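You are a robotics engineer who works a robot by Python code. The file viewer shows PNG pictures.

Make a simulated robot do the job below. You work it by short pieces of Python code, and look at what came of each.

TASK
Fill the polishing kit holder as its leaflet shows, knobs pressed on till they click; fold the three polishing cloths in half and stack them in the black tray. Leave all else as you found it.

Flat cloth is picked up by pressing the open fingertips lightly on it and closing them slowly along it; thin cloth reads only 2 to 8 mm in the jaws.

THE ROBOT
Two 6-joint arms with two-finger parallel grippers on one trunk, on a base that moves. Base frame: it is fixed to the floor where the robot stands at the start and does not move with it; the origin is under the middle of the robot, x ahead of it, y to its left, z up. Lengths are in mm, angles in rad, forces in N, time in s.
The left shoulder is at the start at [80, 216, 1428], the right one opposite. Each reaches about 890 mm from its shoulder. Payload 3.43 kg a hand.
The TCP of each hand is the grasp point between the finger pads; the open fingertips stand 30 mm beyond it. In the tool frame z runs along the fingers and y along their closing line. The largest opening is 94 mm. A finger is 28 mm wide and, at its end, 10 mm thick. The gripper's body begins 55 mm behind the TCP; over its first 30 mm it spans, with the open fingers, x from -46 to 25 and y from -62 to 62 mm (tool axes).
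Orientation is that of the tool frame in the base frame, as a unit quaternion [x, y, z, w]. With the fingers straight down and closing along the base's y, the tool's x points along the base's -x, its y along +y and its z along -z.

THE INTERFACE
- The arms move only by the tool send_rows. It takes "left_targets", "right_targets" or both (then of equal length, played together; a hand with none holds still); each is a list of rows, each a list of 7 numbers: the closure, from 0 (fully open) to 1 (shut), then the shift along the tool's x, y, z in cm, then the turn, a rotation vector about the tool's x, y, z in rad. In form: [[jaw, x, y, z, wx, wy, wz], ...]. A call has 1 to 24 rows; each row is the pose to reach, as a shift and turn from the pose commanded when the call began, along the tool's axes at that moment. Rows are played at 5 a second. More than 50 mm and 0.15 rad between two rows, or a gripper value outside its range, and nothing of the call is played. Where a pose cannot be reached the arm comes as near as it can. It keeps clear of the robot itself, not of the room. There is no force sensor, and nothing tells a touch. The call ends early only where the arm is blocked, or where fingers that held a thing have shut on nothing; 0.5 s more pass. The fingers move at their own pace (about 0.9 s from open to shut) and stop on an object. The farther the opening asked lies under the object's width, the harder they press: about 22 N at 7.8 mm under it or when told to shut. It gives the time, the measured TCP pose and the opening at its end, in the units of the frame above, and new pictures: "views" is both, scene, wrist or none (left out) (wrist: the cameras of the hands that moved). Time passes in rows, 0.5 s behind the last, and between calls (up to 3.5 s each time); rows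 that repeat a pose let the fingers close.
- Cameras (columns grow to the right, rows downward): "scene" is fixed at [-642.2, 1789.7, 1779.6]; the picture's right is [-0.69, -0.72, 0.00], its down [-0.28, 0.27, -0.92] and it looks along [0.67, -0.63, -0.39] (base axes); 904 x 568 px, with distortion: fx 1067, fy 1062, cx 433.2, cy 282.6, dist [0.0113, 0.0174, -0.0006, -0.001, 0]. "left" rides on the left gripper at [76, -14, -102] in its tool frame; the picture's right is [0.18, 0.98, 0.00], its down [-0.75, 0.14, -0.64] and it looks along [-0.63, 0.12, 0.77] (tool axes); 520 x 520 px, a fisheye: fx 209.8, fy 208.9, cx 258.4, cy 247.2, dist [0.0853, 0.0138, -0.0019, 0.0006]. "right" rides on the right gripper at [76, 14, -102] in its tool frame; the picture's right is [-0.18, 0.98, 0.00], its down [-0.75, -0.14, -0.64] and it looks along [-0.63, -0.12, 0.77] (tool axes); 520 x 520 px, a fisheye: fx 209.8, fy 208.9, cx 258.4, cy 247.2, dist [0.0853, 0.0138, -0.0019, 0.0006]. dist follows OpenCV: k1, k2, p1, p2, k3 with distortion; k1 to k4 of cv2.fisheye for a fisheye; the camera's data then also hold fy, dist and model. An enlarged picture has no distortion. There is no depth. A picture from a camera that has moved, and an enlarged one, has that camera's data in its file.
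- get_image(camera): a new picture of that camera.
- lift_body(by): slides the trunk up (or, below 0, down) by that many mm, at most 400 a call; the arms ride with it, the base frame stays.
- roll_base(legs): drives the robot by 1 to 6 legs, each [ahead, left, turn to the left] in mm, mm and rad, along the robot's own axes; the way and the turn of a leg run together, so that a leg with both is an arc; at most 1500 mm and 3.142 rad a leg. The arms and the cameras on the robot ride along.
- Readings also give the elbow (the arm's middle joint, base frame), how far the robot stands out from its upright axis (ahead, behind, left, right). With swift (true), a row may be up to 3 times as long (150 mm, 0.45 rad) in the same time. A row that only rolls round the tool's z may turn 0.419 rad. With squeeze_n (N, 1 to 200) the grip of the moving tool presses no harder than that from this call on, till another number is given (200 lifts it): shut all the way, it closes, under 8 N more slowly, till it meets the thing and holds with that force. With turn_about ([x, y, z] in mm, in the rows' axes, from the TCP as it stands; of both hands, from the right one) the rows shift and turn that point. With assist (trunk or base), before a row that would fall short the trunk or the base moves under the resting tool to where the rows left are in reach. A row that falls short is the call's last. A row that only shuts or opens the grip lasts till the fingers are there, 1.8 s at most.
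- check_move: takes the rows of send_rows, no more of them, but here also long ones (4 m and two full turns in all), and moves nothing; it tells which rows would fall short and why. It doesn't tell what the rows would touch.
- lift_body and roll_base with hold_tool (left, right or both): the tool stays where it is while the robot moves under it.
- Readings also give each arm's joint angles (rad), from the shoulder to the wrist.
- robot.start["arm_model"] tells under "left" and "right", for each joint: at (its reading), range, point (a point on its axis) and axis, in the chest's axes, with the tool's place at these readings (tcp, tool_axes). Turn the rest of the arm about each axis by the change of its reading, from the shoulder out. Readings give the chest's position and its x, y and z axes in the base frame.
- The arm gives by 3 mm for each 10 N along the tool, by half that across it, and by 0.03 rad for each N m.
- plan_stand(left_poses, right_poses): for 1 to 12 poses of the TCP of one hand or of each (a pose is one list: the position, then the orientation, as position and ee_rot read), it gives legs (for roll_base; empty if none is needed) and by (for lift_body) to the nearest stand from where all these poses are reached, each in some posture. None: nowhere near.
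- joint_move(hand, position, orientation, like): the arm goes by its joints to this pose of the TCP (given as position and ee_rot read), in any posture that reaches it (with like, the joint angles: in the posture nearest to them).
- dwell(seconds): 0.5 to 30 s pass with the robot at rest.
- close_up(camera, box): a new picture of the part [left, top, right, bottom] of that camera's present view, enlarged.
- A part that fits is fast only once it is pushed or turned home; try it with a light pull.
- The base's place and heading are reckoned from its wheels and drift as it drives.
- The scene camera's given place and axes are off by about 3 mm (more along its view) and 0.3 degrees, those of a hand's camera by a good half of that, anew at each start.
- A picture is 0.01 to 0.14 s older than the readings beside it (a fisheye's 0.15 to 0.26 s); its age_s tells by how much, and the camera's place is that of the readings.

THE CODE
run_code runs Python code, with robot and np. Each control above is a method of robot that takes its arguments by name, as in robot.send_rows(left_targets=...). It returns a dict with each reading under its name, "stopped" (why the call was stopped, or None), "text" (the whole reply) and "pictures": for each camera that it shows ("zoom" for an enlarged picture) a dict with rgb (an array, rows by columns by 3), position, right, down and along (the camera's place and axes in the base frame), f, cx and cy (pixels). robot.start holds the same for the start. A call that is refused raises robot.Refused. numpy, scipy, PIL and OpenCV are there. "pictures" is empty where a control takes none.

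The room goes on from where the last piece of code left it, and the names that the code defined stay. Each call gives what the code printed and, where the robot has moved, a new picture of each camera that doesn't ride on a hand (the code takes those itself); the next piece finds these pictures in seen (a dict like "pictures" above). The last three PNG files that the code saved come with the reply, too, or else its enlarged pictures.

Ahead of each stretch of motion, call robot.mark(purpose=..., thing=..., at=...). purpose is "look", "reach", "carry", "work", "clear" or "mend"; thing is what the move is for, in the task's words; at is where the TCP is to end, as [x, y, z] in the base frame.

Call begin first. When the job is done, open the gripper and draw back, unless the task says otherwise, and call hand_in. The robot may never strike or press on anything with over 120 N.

Request:
begin()

```text
The code runs in /workdir/runs/start0.
time_s: 0.0
left_position: [340.1, 467.6, 961.3]
left_ee_rot: [0.0, 1.0, 0.0, 0.0]
left_opening: 94.1
left_joint angles: [0.77, 0.058, 0.0, 1.943, 0.0, -2.0, -0.77]
left_elbow: [122.0, 256.0, 1068.0]
right_position: [531.4, 10.7, 981.2]
right_ee_rot: [0.0, 1.0, 0.0, 0.0]
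right_opening: 94.1
right_joint angles: [-0.464, 0.454, 0.0, 1.447, 0.0, -1.901, 0.464]
right_elbow: [252.0, -129.0, 1118.0]
trunk travel left (down, up): [-759.0, 81.0]
robot x, y, heading: [-1.7, 2.7, 0.004]
stands out: [580.0, 330.0, 530.0, 310.0]
chest position: [0.3, 0.1, 1427.6]
chest axes: [[1.0, 0.0, -0.0002], [0.0, 1.0, -0.0001], [0.0002, 0.0001, 1.0]]
at 0 s; pictures: scene
```

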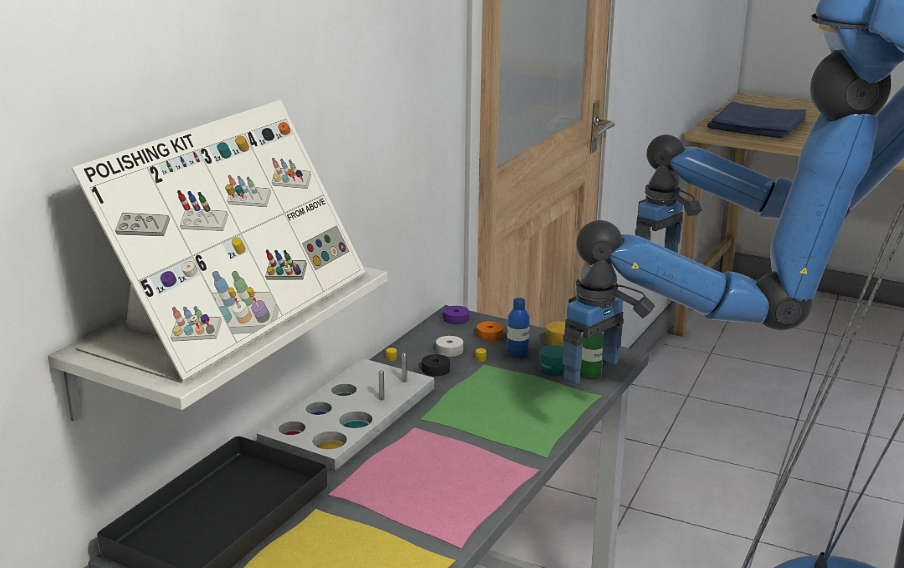

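```python
import json
from PIL import Image
print(robot.start.keys())
print(robot.start['arm_model'])
def save(p,name):
    Image.fromarray(p['rgb']).save(name)
r=robot.close_up(camera='scene',box=[60,90,380,390]); save(r['pictures']['zoom'],'a.png')
print(r['text'])
print({k:v for k,v in r['pictures']['zoom'].items() if k!='rgb'})
L=robot.get_image(camera='left'); save(L['pictures']['left'],'l.png')
R=robot.get_image(camera='right'); save(R['pictures']['right'],'r.png')
print({k:v for k,v in L['pictures']['left'].items() if k!='rgb'})
```

```text
dict_keys(['stopped', 'text', 'time_s', 'left_position', 'left_ee_rot', 'left_opening', 'left_joint angles', 'left_elbow', 'right_position', 'right_ee_rot', 'right_opening', 'right_joint angles', 'right_elbow', 'trunk travel left (down, up)', 'robot x, y, heading', 'stands out', 'chest position', 'chest axes', 'pictures', 'arm_model'])
{'left': {'at': [0.76969, 0.05777, 0.0, 1.94203, -0.00017, -2.0005, -0.77021], 'range': [[-1.8675, 1.8675], [-1.15192, 2.16421], [0.0, 0.0], [0.03491, 2.56563], [-2.86234, 2.86234], [-2.00713, 2.00713], [-3.00197, 3.00197]], 'point': [[79.7, 215.5, 102.1], [79.7, 215.5, 0.2], [84.2, 219.9, -108.3], [121.4, 255.8, -359.4], [198.8, 330.8, -350.8], [339.8, 467.5, -260.9], [339.8, 467.5, -330.9]], 'axis': [[-0.0002, -0.0001, 1.0], [0.6959, -0.7182, 0.0001], [0.0, 0.0, 0.0], [0.6959, -0.7182, 0.0001], [-0.653, -0.6327, -0.4162], [0.696, -0.7181, -0.0002], [0.0003, 0.0001, 1.0]], 'slides': [False, False, False, False, False, False, False], 'tcp': [339.7, 467.4, -465.9], 'tool_axes': [[-1.0, 0.0005, 0.0003], [0.0005, 1.0, -0.0001], [-0.0003, -0.0001, -1.0]]}, 'right': {'at': [-0.46478, 0.45413, 0.0, 1.4474, 0.0, -1.90136, 0.46496], 'range': [[-1.8675, 1.8675], [-1.15192, 2.16421], [0.0, 0.0], [0.03491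, 2.56563], [-2.86234, 2.86234], [-2.00713, 2.00713], [-3.00197, 3.00197]], 'point': [[79.7, -215.8, 102.1], [79.7, -215.8, 0.2], [122.4, -194.4, -97.5], [251.7, -129.6, -309.2], [348.3, -81.1, -311.2], [530.9, 10.4, -241.0], [530.9, 10.5, -311.0]], 'axis': [[0.0002, 0.0001, -1.0], [0.4482, -0.8939, 0.0], [0.0, 0.0, 0.0], [0.4482, -0.8939, 0.0], [0.8454, 0.4239, 0.325], [0.4482, -0.8939, 0.0], [0.0004, 0.0001, -1.0]], 'slides': [False, False, False, False, False, False, False], 'tcp': [531.0, 10.5, -446.0], 'tool_axes': [[-1.0, 0.0002, -0.0004], [0.0002, 1.0, 0.0001], [0.0004, 0.0001, -1.0]]}}
1.89 times; it has an f, cx and cy of its own
{'position': array([-642.2, 1789.7, 1779.6]), 'right': array([-0.6898, -0.724 ,  0.    ]), 'down': array([-0.2841,  0.2707, -0.9198]), 'along': array([ 0.6659, -0.6345, -0.3924]), 'f': 2020.9, 'cx': 854.7, 'cy': 366.1, 'age_s': 0.027}
{'position': array([ 264.4,  453.6, 1063.6]), 'right': array([-1.833e-01,  9.831e-01, -9.000e-04]), 'down': array([0.7538, 0.1411, 0.6418]), 'along': array([ 0.631 ,  0.117 , -0.7669]), 'f': 209.8, 'cx': 258.4, 'cy': 247.2, 'fy': 208.9, 'dist': array([ 0.0853,  0.0138, -0.0019,  0.0006]), 'model': 'fisheye', 'age_s': 0.209}
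at 0 s; pictures: a.png, l.png, r.png
```

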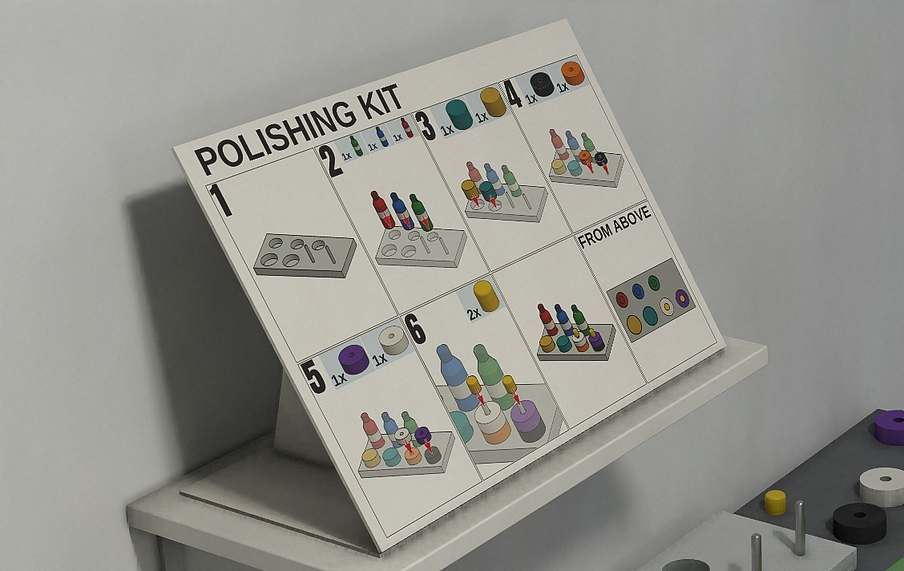

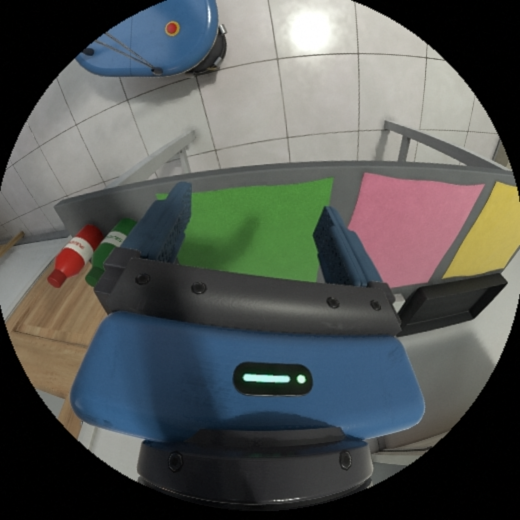

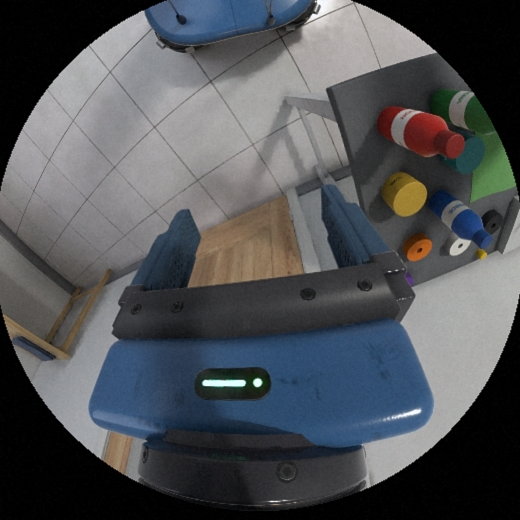

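```python
for i,b in enumerate([[150,140,290,240],[230,110,350,215],[260,185,370,295]]):
    r=robot.close_up(camera='scene',box=b); save(r['pictures']['zoom'],f'a{i}.png')
```

```text
at 0 s; pictures: a0.png, a1.png, a2.png
```

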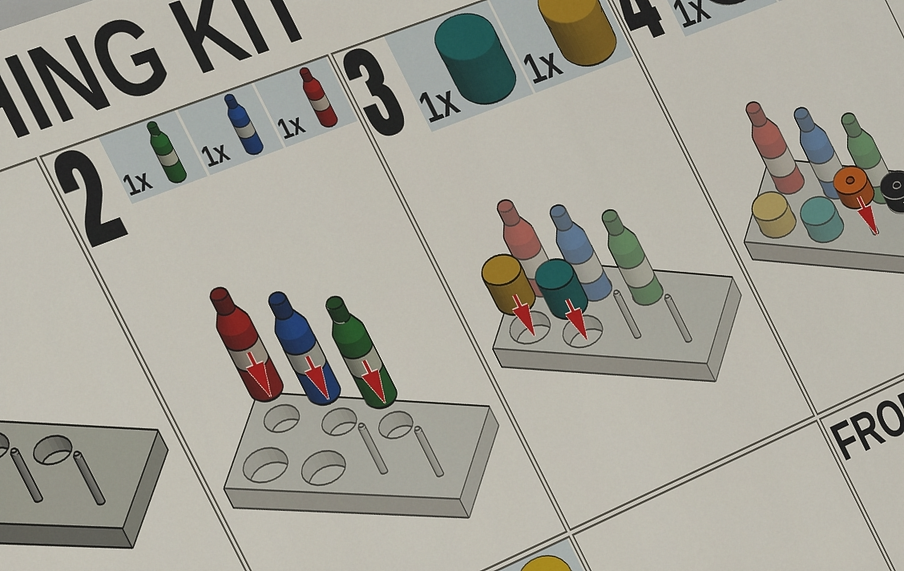

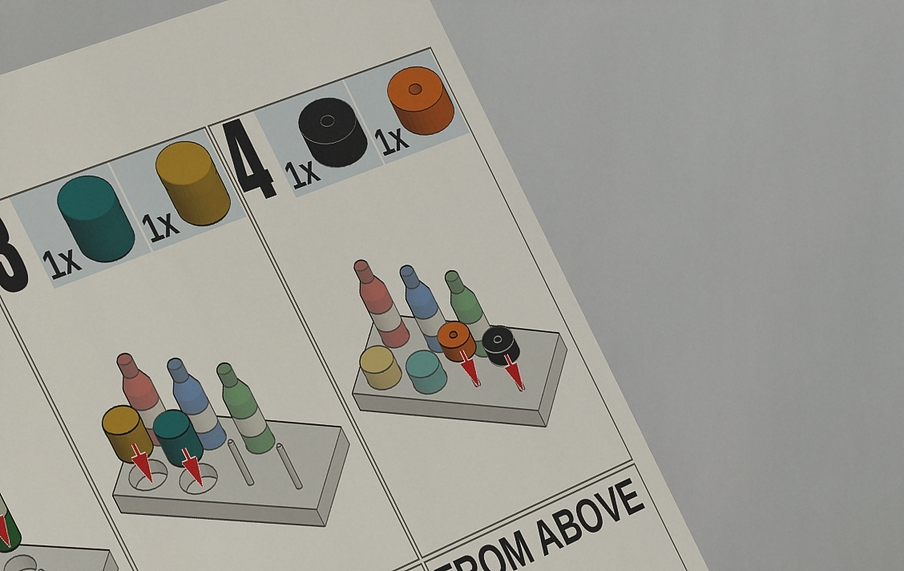

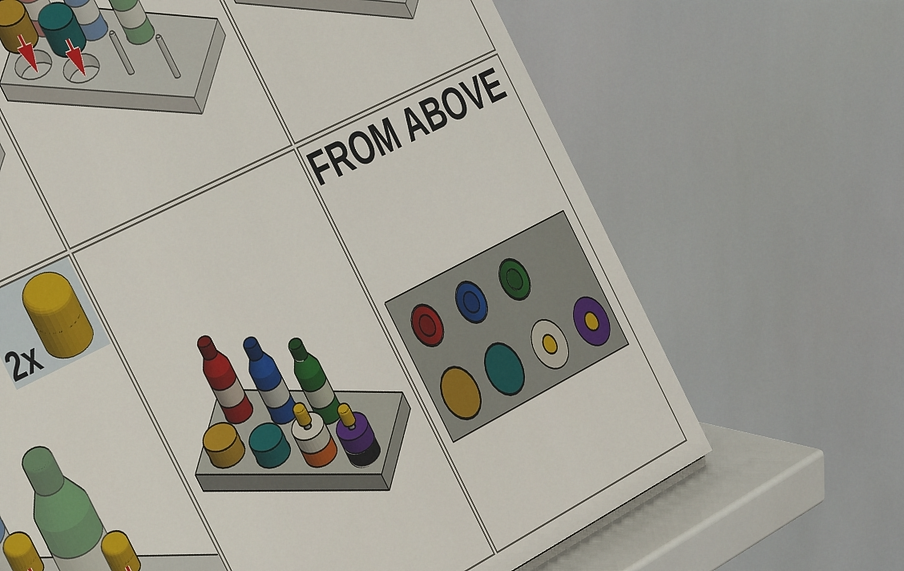

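```python
Z={}
for i,b in enumerate([[135,230,290,355],[245,335,445,475],[420,280,640,400]]):
    r=robot.close_up(camera='scene',box=b); save(r['pictures']['zoom'],f'a{i}.png'); Z[i]=r['pictures']['zoom']
    print({k:v for k,v in r['pictures']['zoom'].items() if k!='rgb'}, r['pictures']['zoom']['rgb'].shape)
```

```text
{'position': array([-642.2, 1789.7, 1779.6]), 'right': array([-0.6898, -0.724 ,  0.    ]), 'down': array([-0.2841,  0.2707, -0.9198]), 'along': array([ 0.6659, -0.6345, -0.3924]), 'f': 4850.0, 'cx': 1453.6, 'cy': 239.8, 'age_s': 0.027} (571, 904, 3)
{'position': array([-642.2, 1789.7, 1779.6]), 'right': array([-0.6898, -0.724 ,  0.    ]), 'down': array([-0.2841,  0.2707, -0.9198]), 'along': array([ 0.6659, -0.6345, -0.3924]), 'f': 4328.7, 'cx': 809.2, 'cy': -213.6, 'age_s': 0.027} (571, 904, 3)
{'position': array([-642.2, 1789.7, 1779.6]), 'right': array([-0.6898, -0.724 ,  0.    ]), 'down': array([-0.2841,  0.2707, -0.9198]), 'along': array([ 0.6659, -0.6345, -0.3924]), 'f': 4384.5, 'cx': 54.2, 'cy': 48.2, 'age_s': 0.027} (571, 904, 3)
at 0 s; pictures: a0.png, a1.png, a2.png
```

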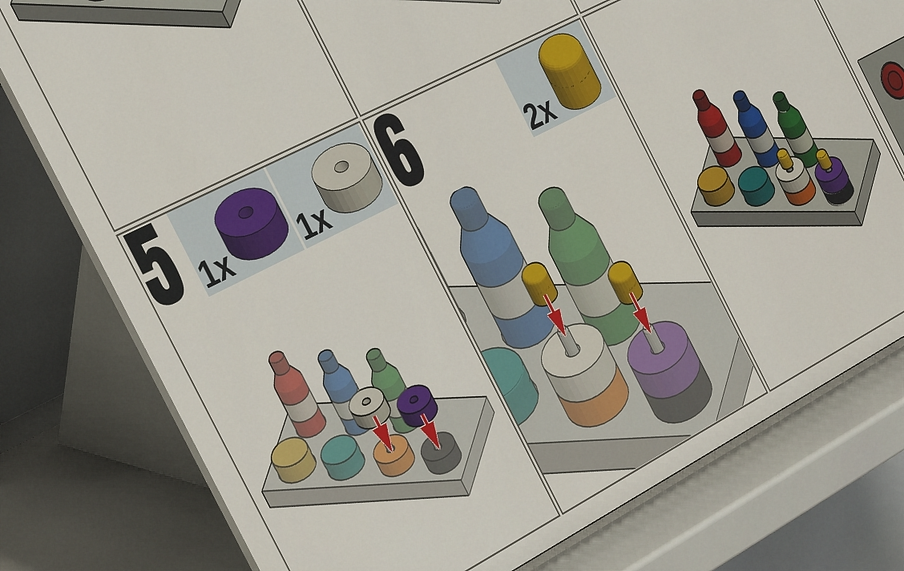

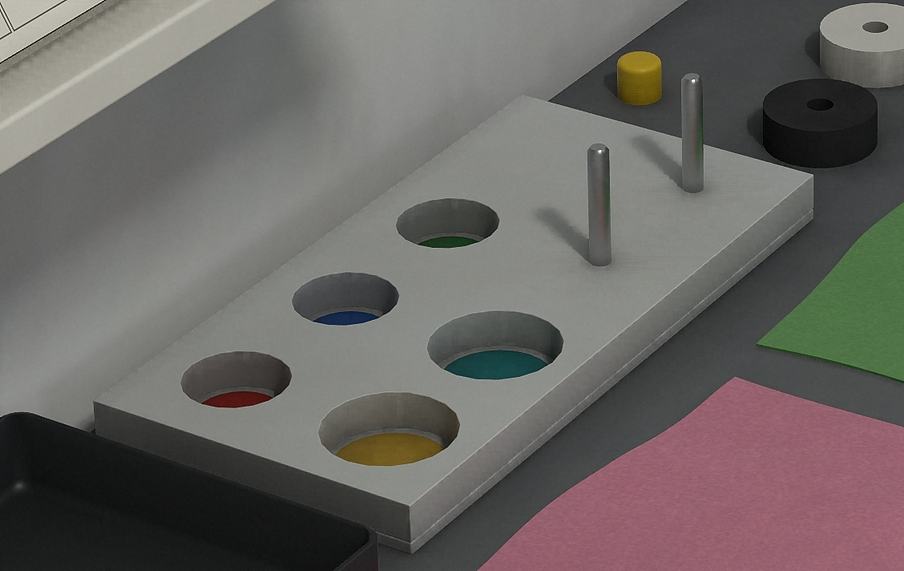

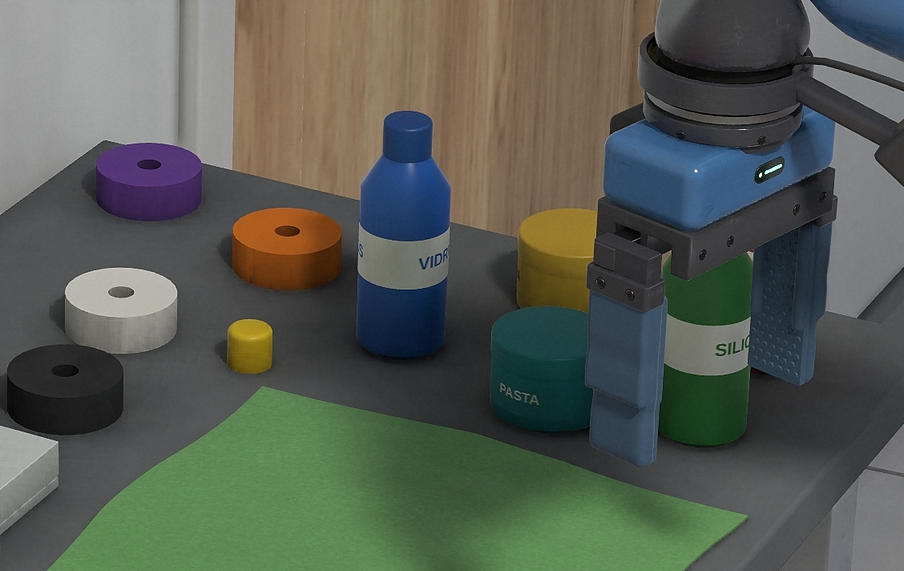

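```python
import cv2
S0=robot.get_image(camera='scene')['pictures']['scene']
print({k:v for k,v in S0.items() if k!='rgb'})
def axes(p): return np.array([p['right'],p['down'],p['along']],float)
def ray(p,u,v):
    f=p['f'];fy=p.get('fy',f)
    K=np.array([[f,0,p['cx']],[0,fy,p['cy']],[0,0,1.]])
    pt=np.array([[[u,v]]],float)
    if p.get('model')=='fisheye':
        k=p['dist']; a=np.array([(u-p['cx'])/f,(v-p['cy'])/fy]); td=np.linalg.norm(a); t=td
        for _ in range(30):
            t=td/(1+k[0]*t**2+k[1]*t**4+k[2]*t**6+k[3]*t**8)
        d=np.array([*(a/max(td,1e-9)*np.sin(t)),np.cos(t)])
    elif 'dist' in p:
        x=cv2.undistortPoints(pt,K,np.array(p['dist']))[0,0]; d=np.array([x[0],x[1],1])
    else: d=np.array([(u-p['cx'])/f,(v-p['cy'])/fy,1])
    d=axes(p).T@d
    return np.array(p['position'],float), d/np.linalg.norm(d)
def proj(p,X):
    X=np.atleast_2d(np.array(X,float)); c=(X-p['position'])@np.linalg.inv(axes(p).T).T
    f=p['f'];fy=p.get('fy',f)
    if p.get('model')=='fisheye':
        k=p['dist']; r=np.hypot(c[:,0],c[:,1]); t=np.arctan2(r,c[:,2]); td=t*(1+k[0]*t**2+k[1]*t**4+k[2]*t**6+k[3]*t**8)
        x=c[:,0]/r*td;y=c[:,1]/r*td
    else:
        x=c[:,0]/c[:,2];y=c[:,1]/c[:,2]
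        if 'dist' in p:
            k1,k2,p1,p2,k3=p['dist'];r2=x*x+y*y;s=1+k1*r2+k2*r2**2+k3*r2**3
            x,y=x*s+2*p1*x*y+p2*(r2+2*x*x), y*s+p1*(r2+2*y*y)+2*p2*x*y
    return np.c_[f*x+p['cx'],fy*y+p['cy']]
def onz(p,u,v,z):
    o,d=ray(p,u,v); return o+d*(z-o[2])/d[2]
def tri(*obs):
    A=np.zeros((3,3));b=np.zeros(3);rs=[]
    for p,u,v in obs:
        o,d=ray(p,u,v);M=np.eye(3)-np.outer(d,d);A+=M;b+=M@o;rs.append((o,M))
    X=np.linalg.solve(A,b)
    return X,[round(float(np.linalg.norm(M@(X-o))),1) for o,M in rs]
np.set_printoptions(precision=1,suppress=True,linewidth=150)
def zoom(cam,box,name):
    p=robot.close_up(camera=cam,box=box)['pictures']['zoom']; save(p,name); return p
R1=zoom('right',[330,50,520,290],'a0.png')
L1=zoom('left',[170,140,400,310],'a1.png')
L2=zoom('left',[330,140,520,340],'a2.png')
for p in (R1,L1,L2): print({k:v for k,v in p.items() if k!='rgb'},p['rgb'].shape)
```

```text
{'position': array([-642.2, 1789.7, 1779.6]), 'right': array([-0.6898, -0.724 ,  0.    ]), 'down': array([-0.2841,  0.2707, -0.9198]), 'along': array([ 0.6659, -0.6345, -0.3924]), 'f': 1067.0, 'cx': 433.2, 'cy': 282.6, 'fy': 1062.0, 'dist': array([ 0.0113,  0.0174, -0.0006, -0.001 ,  0.    ]), 'model': 'radial', 'age_s': 0.027}
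{'position': array([ 454.9,   25.6, 1083.7]), 'right': array([ 0.2,  1. , -0. ]), 'down': array([ 0.8, -0.1,  0.6]), 'along': array([ 0.6, -0.1, -0.8]), 'f': 121.2, 'cx': 259.8, 'cy': 259.8, 'age_s': 0.199} (520, 520, 3)
{'position': array([ 264.4,  453.6, 1063.6]), 'right': array([-0.2,  1. , -0. ]), 'down': array([0.8, 0.1, 0.6]), 'along': array([ 0.6,  0.1, -0.8]), 'f': 402.4, 'cx': 190.0, 'cy': 315.3, 'age_s': 0.209} (520, 520, 3)
{'position': array([ 264.4,  453.6, 1063.6]), 'right': array([-0.2,  1. , -0. ]), 'down': array([0.8, 0.1, 0.6]), 'along': array([ 0.6,  0.1, -0.8]), 'f': 121.2, 'cx': 259.8, 'cy': 259.8, 'age_s': 0.209} (520, 520, 3)
at 0 s; pictures: a0.png, a1.png, a2.png
```

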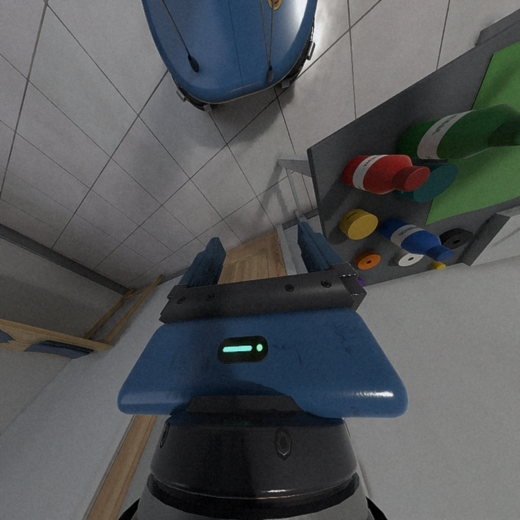

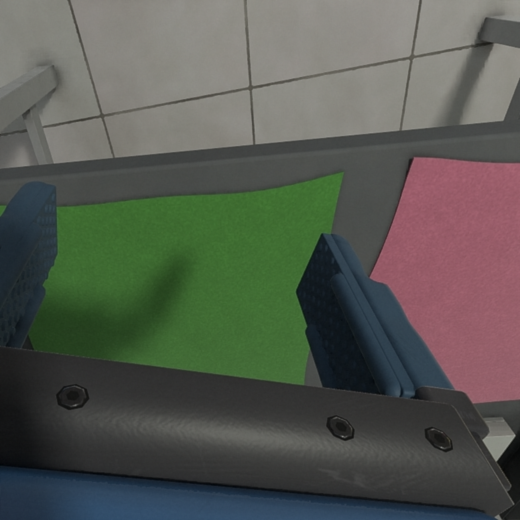

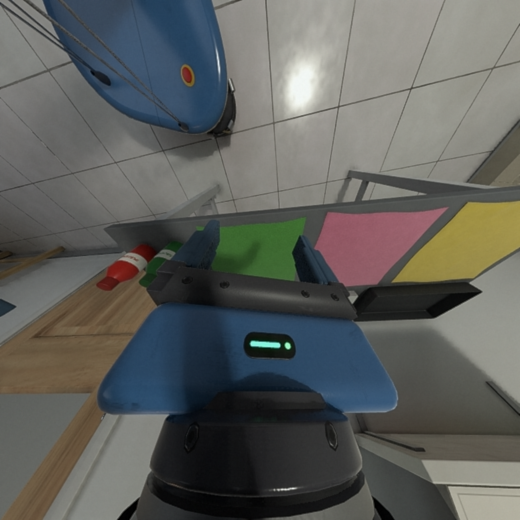

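```python
np.set_printoptions(precision=2,suppress=True,linewidth=150)
L0=L['pictures']['left'];R0=R['pictures']['right']
def crop(p,box,s,name,grid=True):
    im=p['rgb'][box[1]:box[3],box[0]:box[2]]
    im=cv2.resize(im,None,fx=s,fy=s,interpolation=cv2.INTER_CUBIC)
    Image.fromarray(im).save(name)
    return lambda u,v:(p,box[0]+(u+.5)/s-.5,box[1]+(v+.5)/s-.5)
cR=crop(R0,[320,50,520,290],4,'a0.png')
R1=zoom('right',[390,170,470,270],'a1.png')
cL=crop(L0,[290,150,520,340],4,'a2.png')
print({k:v for k,v in R1.items() if k!='rgb'})
```

```text
{'position': array([ 454.9,   25.6, 1083.7]), 'right': array([ 0.18,  0.98, -0.  ]), 'down': array([ 0.75, -0.14,  0.64]), 'along': array([ 0.63, -0.12, -0.77]), 'f': 733.9, 'cx': -511.7, 'cy': 395.3, 'age_s': 0.199}
at 0 s; pictures: a0.png, a1.png, a2.png
```

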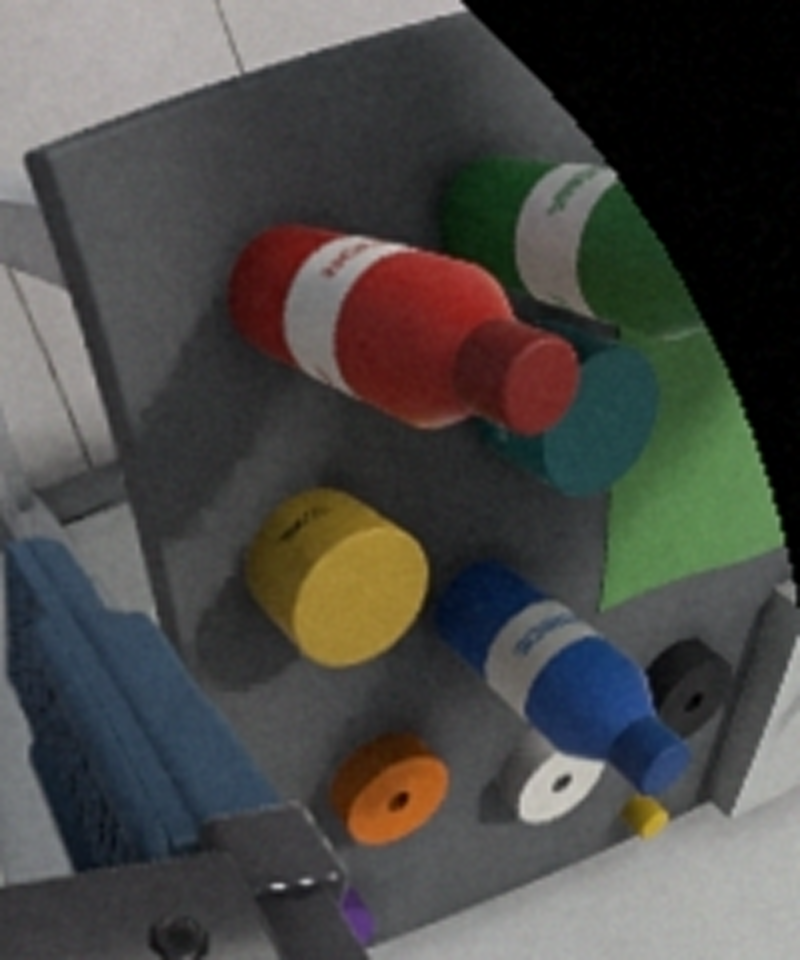

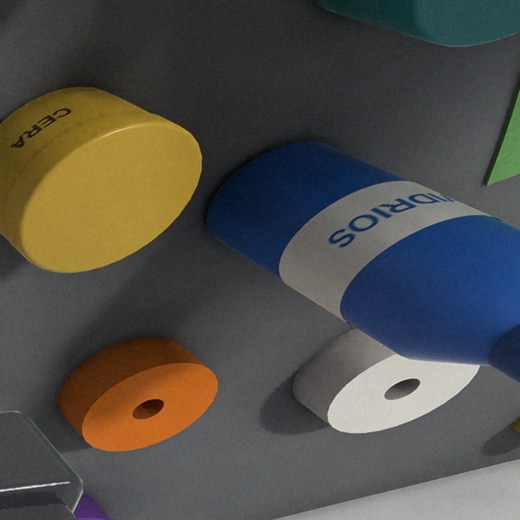

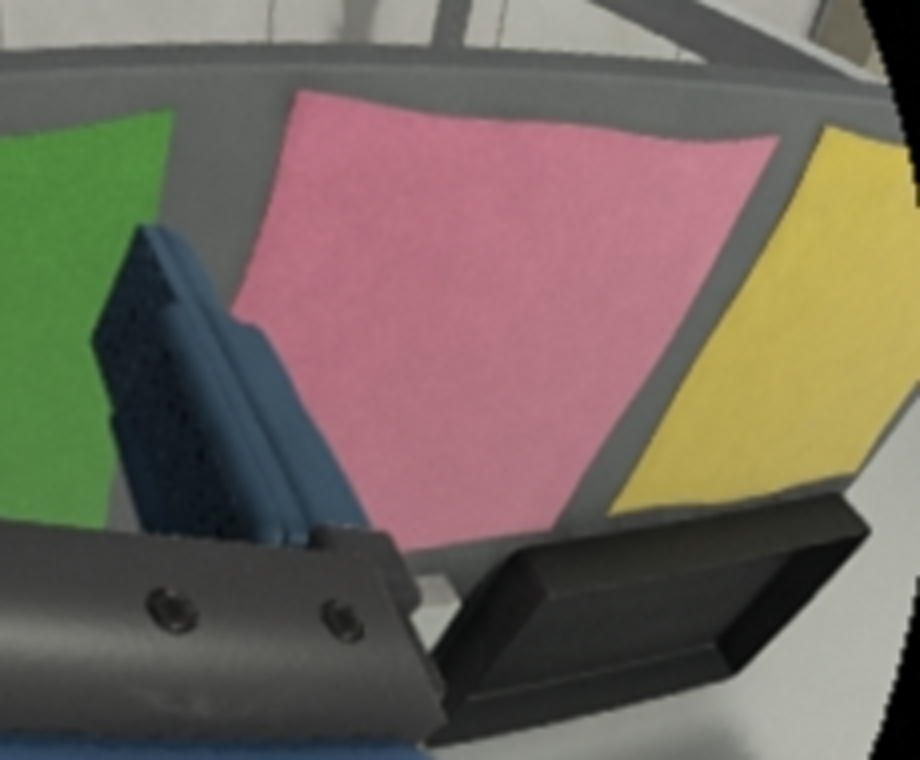

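```python
Z[3]=zoom('scene',[400,340,660,480],'a0.png')
Z[4]=zoom('scene',[300,410,560,568],'a1.png')
Z[5]=zoom('scene',[80,420,350,568],'a2.png')
print('orange',tri((Z[2],287.5,231),(R1,148.5,409.5)))
print('white',tri((Z[2],120.5,292),(R1,402,389)))
print('green c',tri((Z[2],263,387),(R1,486,185)))
print('black',tri((Z[2],65,370.5),cR(695,698)))
print('blue top',tri((Z[2],408,121),cR(667,764)))
print('knob',tri((Z[1],639,61),cR(651,820)))
```

```text
orange (array([747.52, 300.68, 810.93]), [0.8, 0.8])
white (array([754.57, 413.72, 812.03]), [0.8, 0.8])
green c (array([658.77, 410.08, 792.96]), [0.0, 0.0])
black (array([709.01, 494.47, 812.38]), [0.8, 0.8])
blue top (array([645.24, 325.7 , 912.36]), [0.4, 0.4])
knob (array([808.37, 523.59, 809.51]), [1.2, 1.2])
at 0 s; pictures: a0.png, a1.png, a2.png
```

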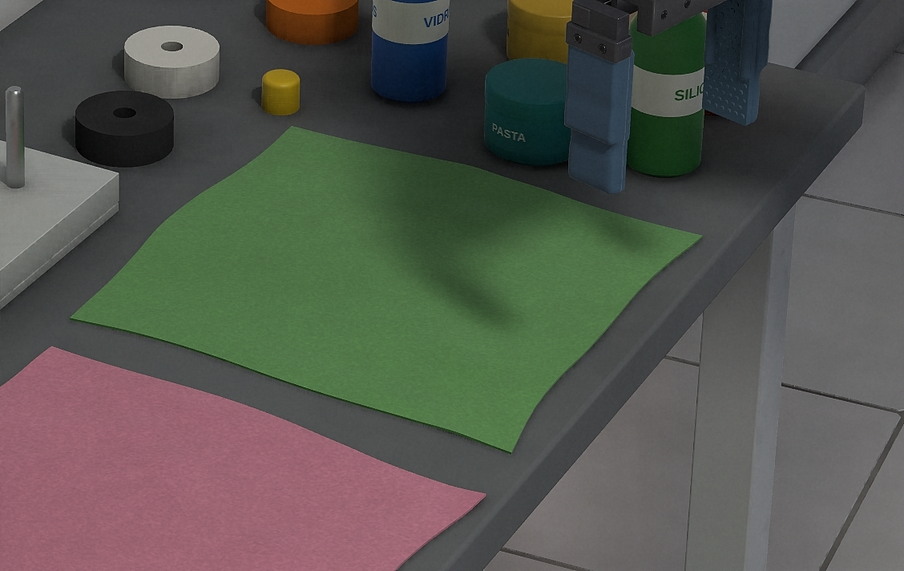

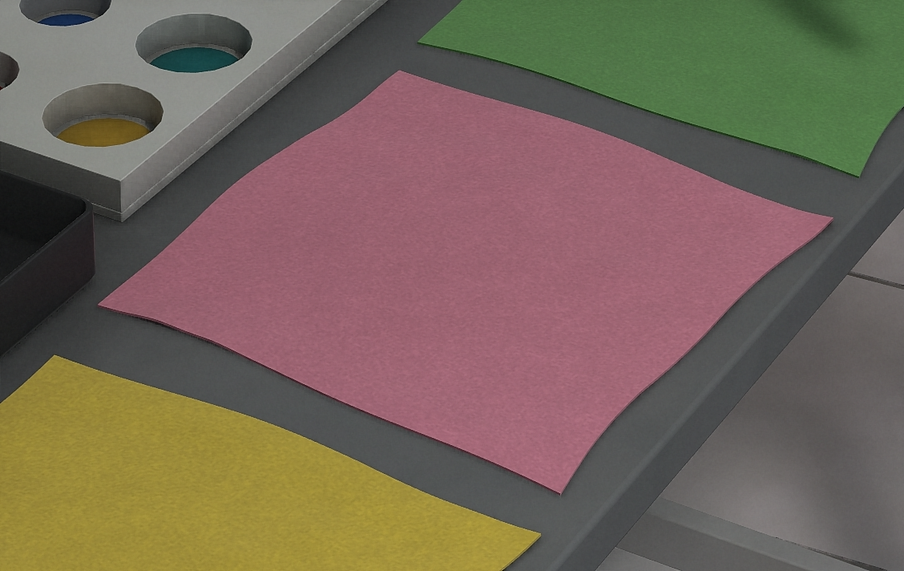

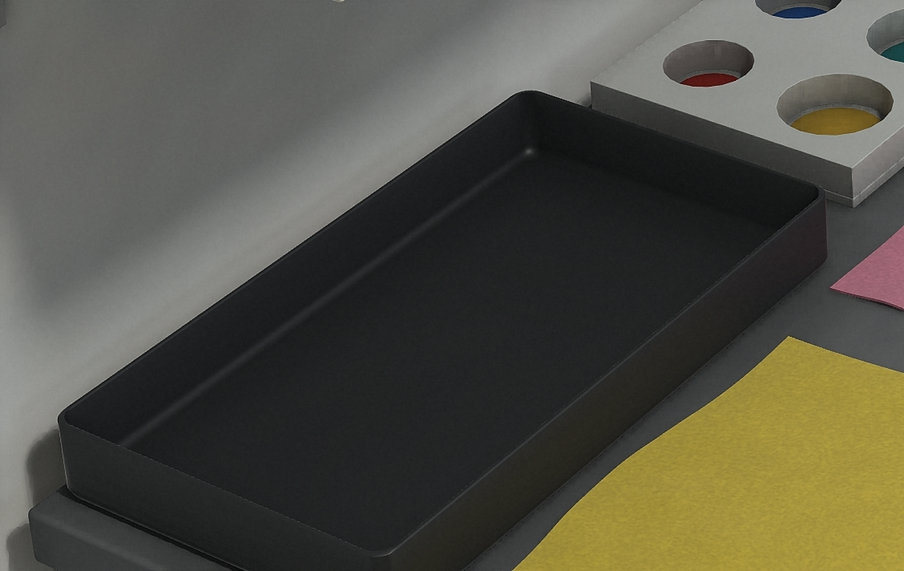

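```python
print('green near-left',tri((Z[3],513,452),(L1,344,172)))
print('pink near-right',tri((Z[3],486,494),(L1,413,157)))
print('pink near-left',tri((Z[4],561,493),cL(780,136)))
print('pink far-left',tri((Z[4],99,305),cL(553,527)))
print('yel near-right',tri((Z[4],540,534),cL(826,125)))
print('yel far-right',tri((Z[4],54,355),cL(609,515)))
T=791
def plan(p,z,xr,yr,s,name=None):
    xs=np.arange(xr[1],xr[0],-1/s);ys=np.arange(yr[1],yr[0],-1/s)
    X,Y=np.meshgrid(xs,ys,indexing='ij')
    uv=proj(p,np.c_[X.ravel(),Y.ravel(),np.full(X.size,z)]).astype(np.float32)
    im=cv2.remap(p['rgb'],uv[:,0].reshape(X.shape),uv[:,1].reshape(X.shape),cv2.INTER_CUBIC)
    g=100 if s<1.5 else 50 if s<3 else 20 if s<6 else 10
    if name:
        im2=im.copy()
        for x in range(int(np.ceil(xr[0]/g))*g,int(xr[1]),g):
            v=int(round((xr[1]-x)*s)); cv2.line(im2,(0,v),(im.shape[1],v),(255,255,255),1); cv2.putText(im2,str(x),(2,v-2),0,.4,(255,255,0),1)
        for y in range(int(np.ceil(yr[0]/g))*g,int(yr[1]),g):
            u=int(round((yr[1]-y)*s)); cv2.line(im2,(u,0),(u,im.shape[0]),(255,255,255),1); cv2.putText(im2,str(y),(u+2,12),0,.4,(255,255,0),1)
        im2=cv2.addWeighted(im,.5,im2,.5,0)
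        Image.fromarray(im2).save(name)
    return im
plan(S0,T,[250,950],[0,1350],0.9,'a0.png');
plan(L0,T,[250,950],[0,1350],0.9,'a1.png');
plan(R0,T,[250,950],[0,1350],0.9,'a2.png');
```

```text
green near-left (array([346.53, 576.24, 790.26]), [1.9, 1.9])
pink near-right (array([328.59, 616.33, 792.28]), [2.4, 2.4])
pink near-left (array([269.12, 862.18, 793.75]), [1.2, 1.2])
pink far-left (array([517.84, 916.68, 792.7 ]), [0.3, 0.3])
yel near-right (array([254.44, 888.82, 794.49]), [1.6, 1.6])
yel far-right (array([501.46, 955.95, 793.12]), [0.9, 0.9])
at 0 s; pictures: a0.png, a1.png, a2.png
```

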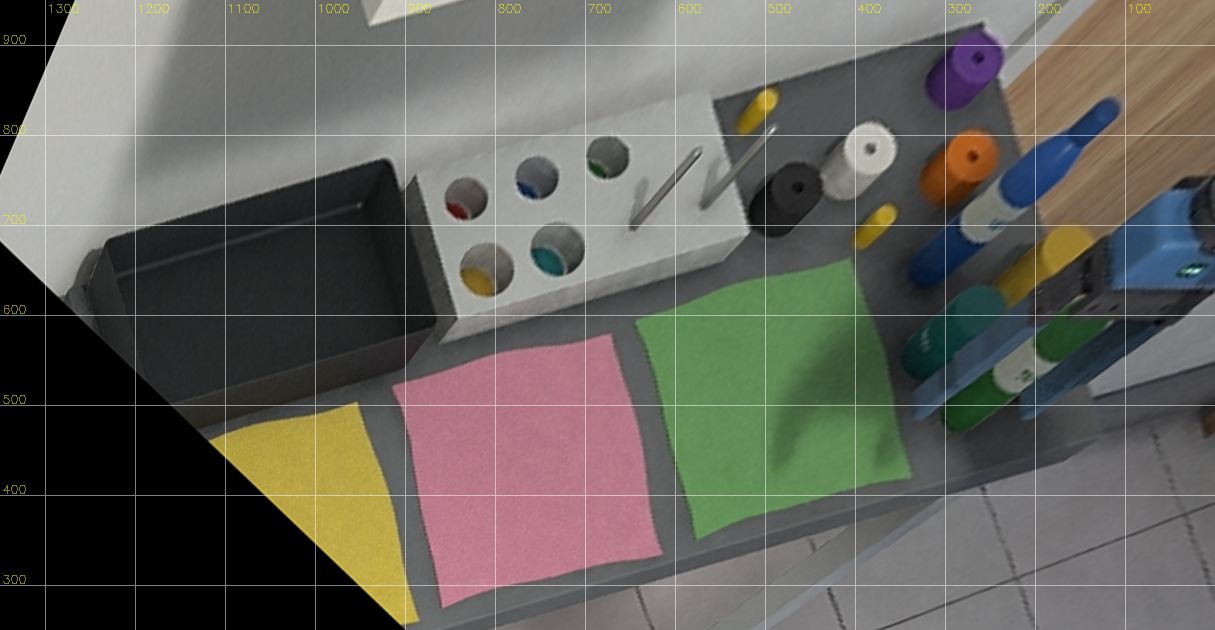

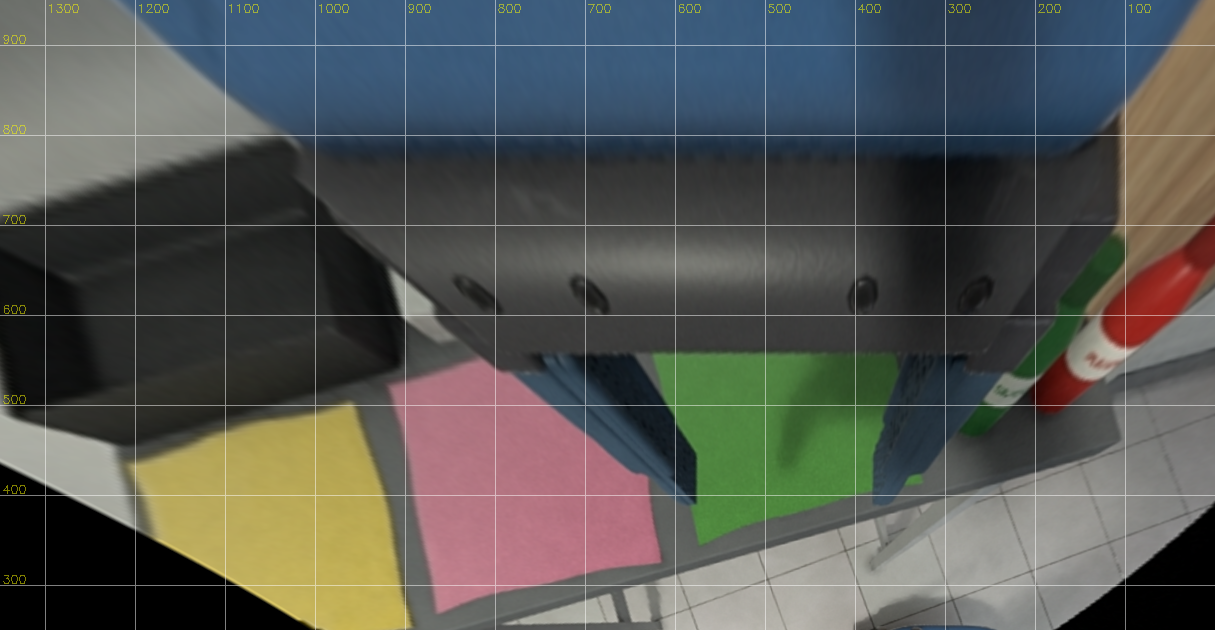

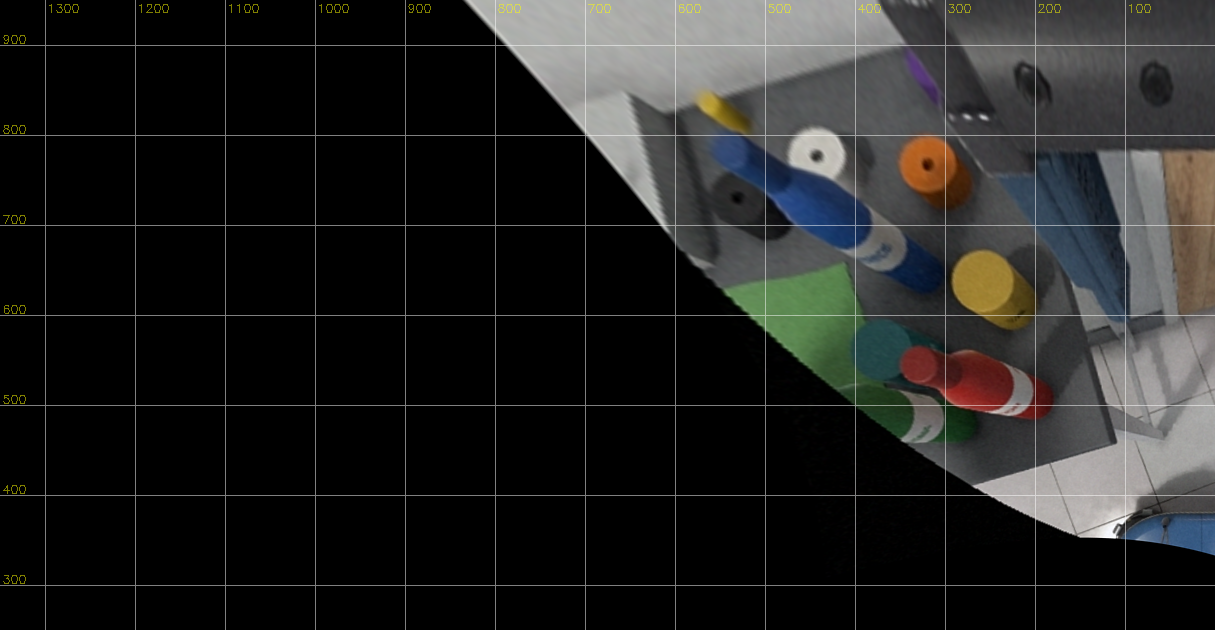

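```python
cL2=crop(L0,[330,370,500,510],6,'a0.png')
cL3=crop(L0,[60,0,260,200],5,'a1.png')
cR2=crop(R0,[120,0,360,190],4,'a2.png')
```

```text
at 0 s; pictures: a0.png, a1.png, a2.png
```

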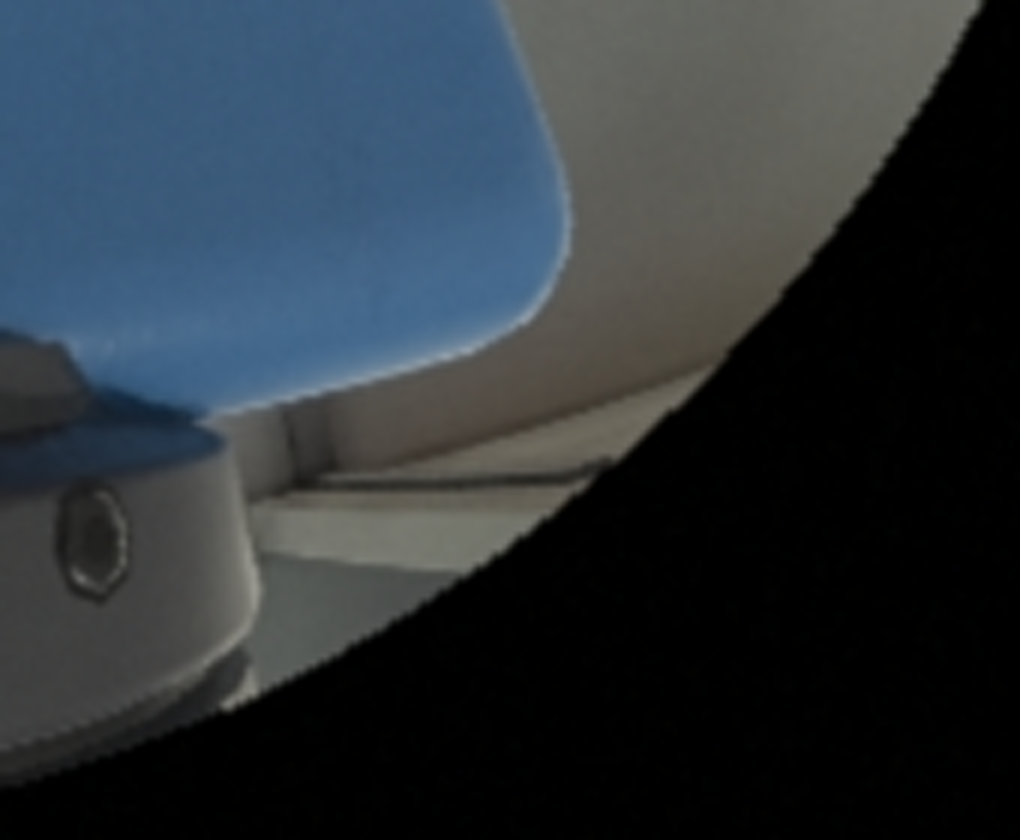

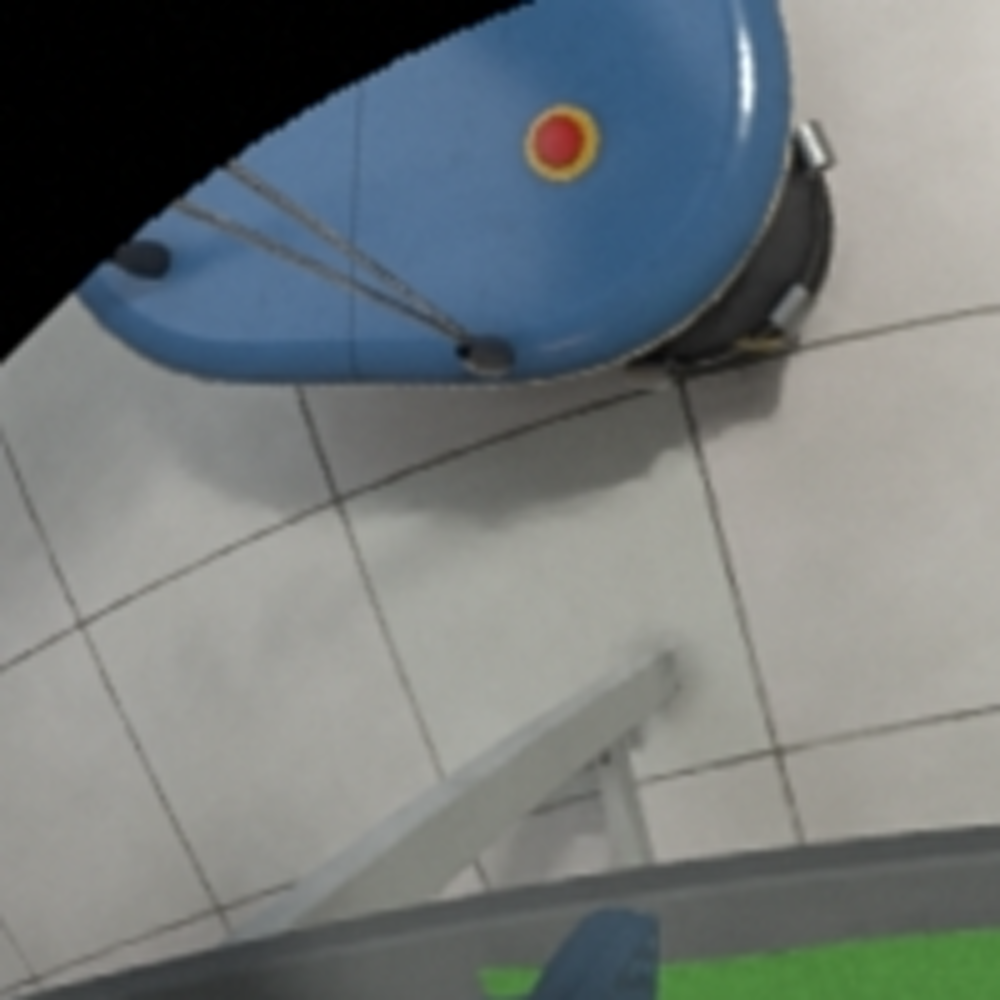

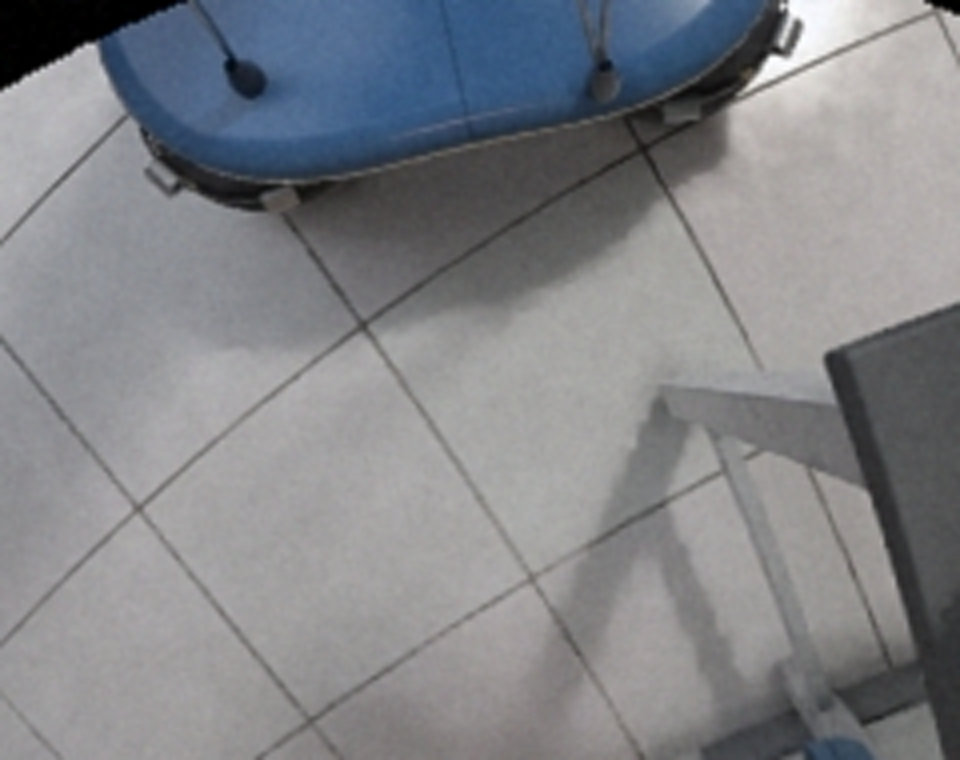

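```python
print('cable foot L',tri(cL3(485,355),cR2(603,83)))
print('cable foot R',tri(cL3(145,260),cR2(246,78)))
print('front seam',tri(cL3(353,378),cR2(472,136)))
print('leg foot',onz(*cL3(670,655),0),onz(*cR2(664,390),0))
print('bumper',onz(*cL3(820,150),100),onz(*cL3(790,315),100),onz(*cR2(280,203),100),onz(*cR2(160,180),100), tri(cL3(790,310),cR2(682,112)))
print('other leg',onz(L0,386,122,0))
# table edges
a=onz(*cR(45,157),T); b=onz(L0,500,171.5,T); print(a,b)
Z[6]=zoom('scene',[40,240,400,430],'a0.png')
h=[onz(Z[1],*q,T+26) for q in [(94,402),(410,506),(813,175),(524,95)]]
print(h)
e=[onz(Z[3],*q,T) for q in [(862,90),(490,520),(675,305)]]+[onz(Z[4],*q,T) for q in [(570,550),(700,380),(880,170)]]
print(np.array(e))
```

```text
cable foot L (array([222.06, 105.32, 284.06]), [2.2, 2.2])
cable foot R (array([ 147.75, -164.8 ,  280.98]), [1.6, 1.6])
front seam (array([238.11,  -3.03, 265.47]), [3.3, 3.3])
leg foot [471.05 172.34   0.  ] [485.4  146.45   0.  ]
bumper [ 31.99 276.85 100.  ] [161.3  271.98 100.  ] [ 211.93 -206.03  100.  ] [ 147.95 -319.42  100.  ] (array([ 141.3 ,  231.21, -134.33]), [10.5, 10.5])
other leg [ 217.01 1092.31    0.  ]
[459.34 116.31 791.  ] [235.06 887.14 791.  ]
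[array([718.28, 913.25, 817.  ]), array([562.2 , 866.95, 817.  ]), array([654.42, 551.76, 817.  ]), array([810.39, 596.89, 817.  ])]
[[462.98 131.61 791.  ]
 [316.8  629.99 791.  ]
 [382.57 407.34 791.  ]
 [243.5  883.79 791.  ]
 [287.74 756.78 791.  ]
 [345.3  565.72 791.  ]]
at 0 s; pictures: a0.png
```

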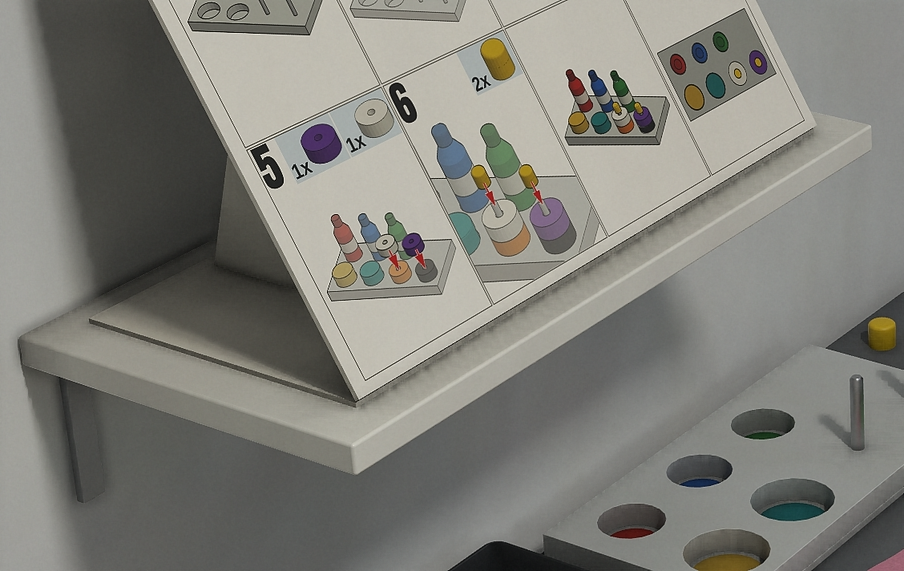

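```python
TH=0.284
U=np.array([np.cos(TH),np.sin(TH),0]);V=np.array([-np.sin(TH),np.cos(TH),0]);W=np.array([0,0,1.])
TM=np.array([U,V,W])
def tb(X): return np.array(X)@TM.T
def bs(u,v,z): return u*U+v*V+z*W
def edge(*obs):
    A=[];b=[]
    for o in obs:
        p,d=ray(*o);p=tb(p);d=tb(d);n=np.array([d[2],-d[0]]);n/=np.linalg.norm(n);A.append(n);b.append(n@p[[0,2]])
    x=np.linalg.lstsq(np.array(A),np.array(b),rcond=None)[0];return x,np.array(A)@x-b
print('top front',edge((Z[6],356,447),(Z[6],871,127),cL2(265,553),cL2(455,571)))
print('bot front',edge((Z[6],357,475),(Z[6],871,150),cL2(265,509),cL2(535,512)))
print('bot rear',edge((Z[6],22,365),cL2(400,463),cL2(700,370)))
x,_=edge((Z[6],356,447),(Z[6],871,127),cL2(265,553),cL2(455,571))
for q in [(356,447),(871,127),(20,340)]: print(tb(onz(Z[6],*q,x[1])))
print('holder',tb(h))
print('table far corner',tb(onz(Z[2],105,140,T)),'near',tb(e[0]), 'far left', tb(onz(Z[5],30,512,T)))
```

```text
top front (array([ 752.67, 1114.3 ]), array([-0.05,  0.47, -7.6 ,  7.3 ]))
bot front (array([ 745.09, 1104.48]), array([ 0.21,  0.34, -8.57,  8.18]))
bot rear (array([ 972.18, 1111.3 ]), array([ 0.  , -0.36,  0.36]))
[ 752.58 1033.72 1114.3 ]
[ 753.44  550.19 1114.3 ]
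[ 991.19 1036.11 1114.3 ]
holder [[945.39 675.41 817.  ]
 [782.6  674.7  817.  ]
 [782.81 346.29 817.  ]
 [945.17 345.91 817.  ]]
table far corner [959.18  -9.74 791.  ] near [481.31  -3.39 791.  ] far left [ 958.78 1047.19  791.  ]
at 0 s; pictures: none, as the robot has not moved
```

```python
for q,z in [((357,475),1111),((871,150),1111),((22,365),1111)]: print(tb(onz(Z[6],*q,z)))
def onv(p,u_,v_,v):
    o,d=ray(p,u_,v_);o=tb(o);d=tb(d);return o+d*(v-o[1])/d[1]
def onu(p,u_,v_,u):
    o,d=ray(p,u_,v_);o=tb(o);d=tb(d);return o+d*(u-o[0])/d[0]
for vv in (560,575,590):
  print(vv,[onv(*cL2(*q),vv) for q in [(265,553),(455,571),(265,509),(535,512)]])
  print(onv(Z[6],871,150,vv),onv(Z[6],871,127,vv))
L3=zoom('left',[385,425,425,470],'a0.png')
Z[7]=zoom('scene',[260,385,410,470],'a1.png')
Z[8]=zoom('scene',[350,335,460,410],'a2.png')
```

```text
[ 737.11 1050.44 1111.  ]
[ 737.32  575.7  1111.  ]
[ 972.67 1051.77 1111.  ]
560 [array([ 970.47,  560.  , 1131.87]), array([ 812.33,  560.  , 1131.01]), array([ 961.02,  560.  , 1115.01]), array([ 758.73,  560.  , 1114.57])]
[ 747.44  560.   1103.06] [ 747.12  560.   1119.14]
575 [array([1014.98,  575.  , 1137.03]), array([ 844.9,  575. , 1136.1]), array([1004.82,  575.  , 1118.89]), array([ 787.26,  575.  , 1118.42])]
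[ 737.78  575.   1110.65] [ 737.46  575.   1126.54]
590 [array([1059.5 ,  590.  , 1142.19]), array([ 877.48,  590.  , 1141.2 ]), array([1048.62,  590.  , 1122.78]), array([ 815.78,  590.  , 1122.27])]
[ 728.11  590.   1118.23] [ 727.79  590.   1133.95]
at 0 s; pictures: a0.png, a1.png, a2.png
```

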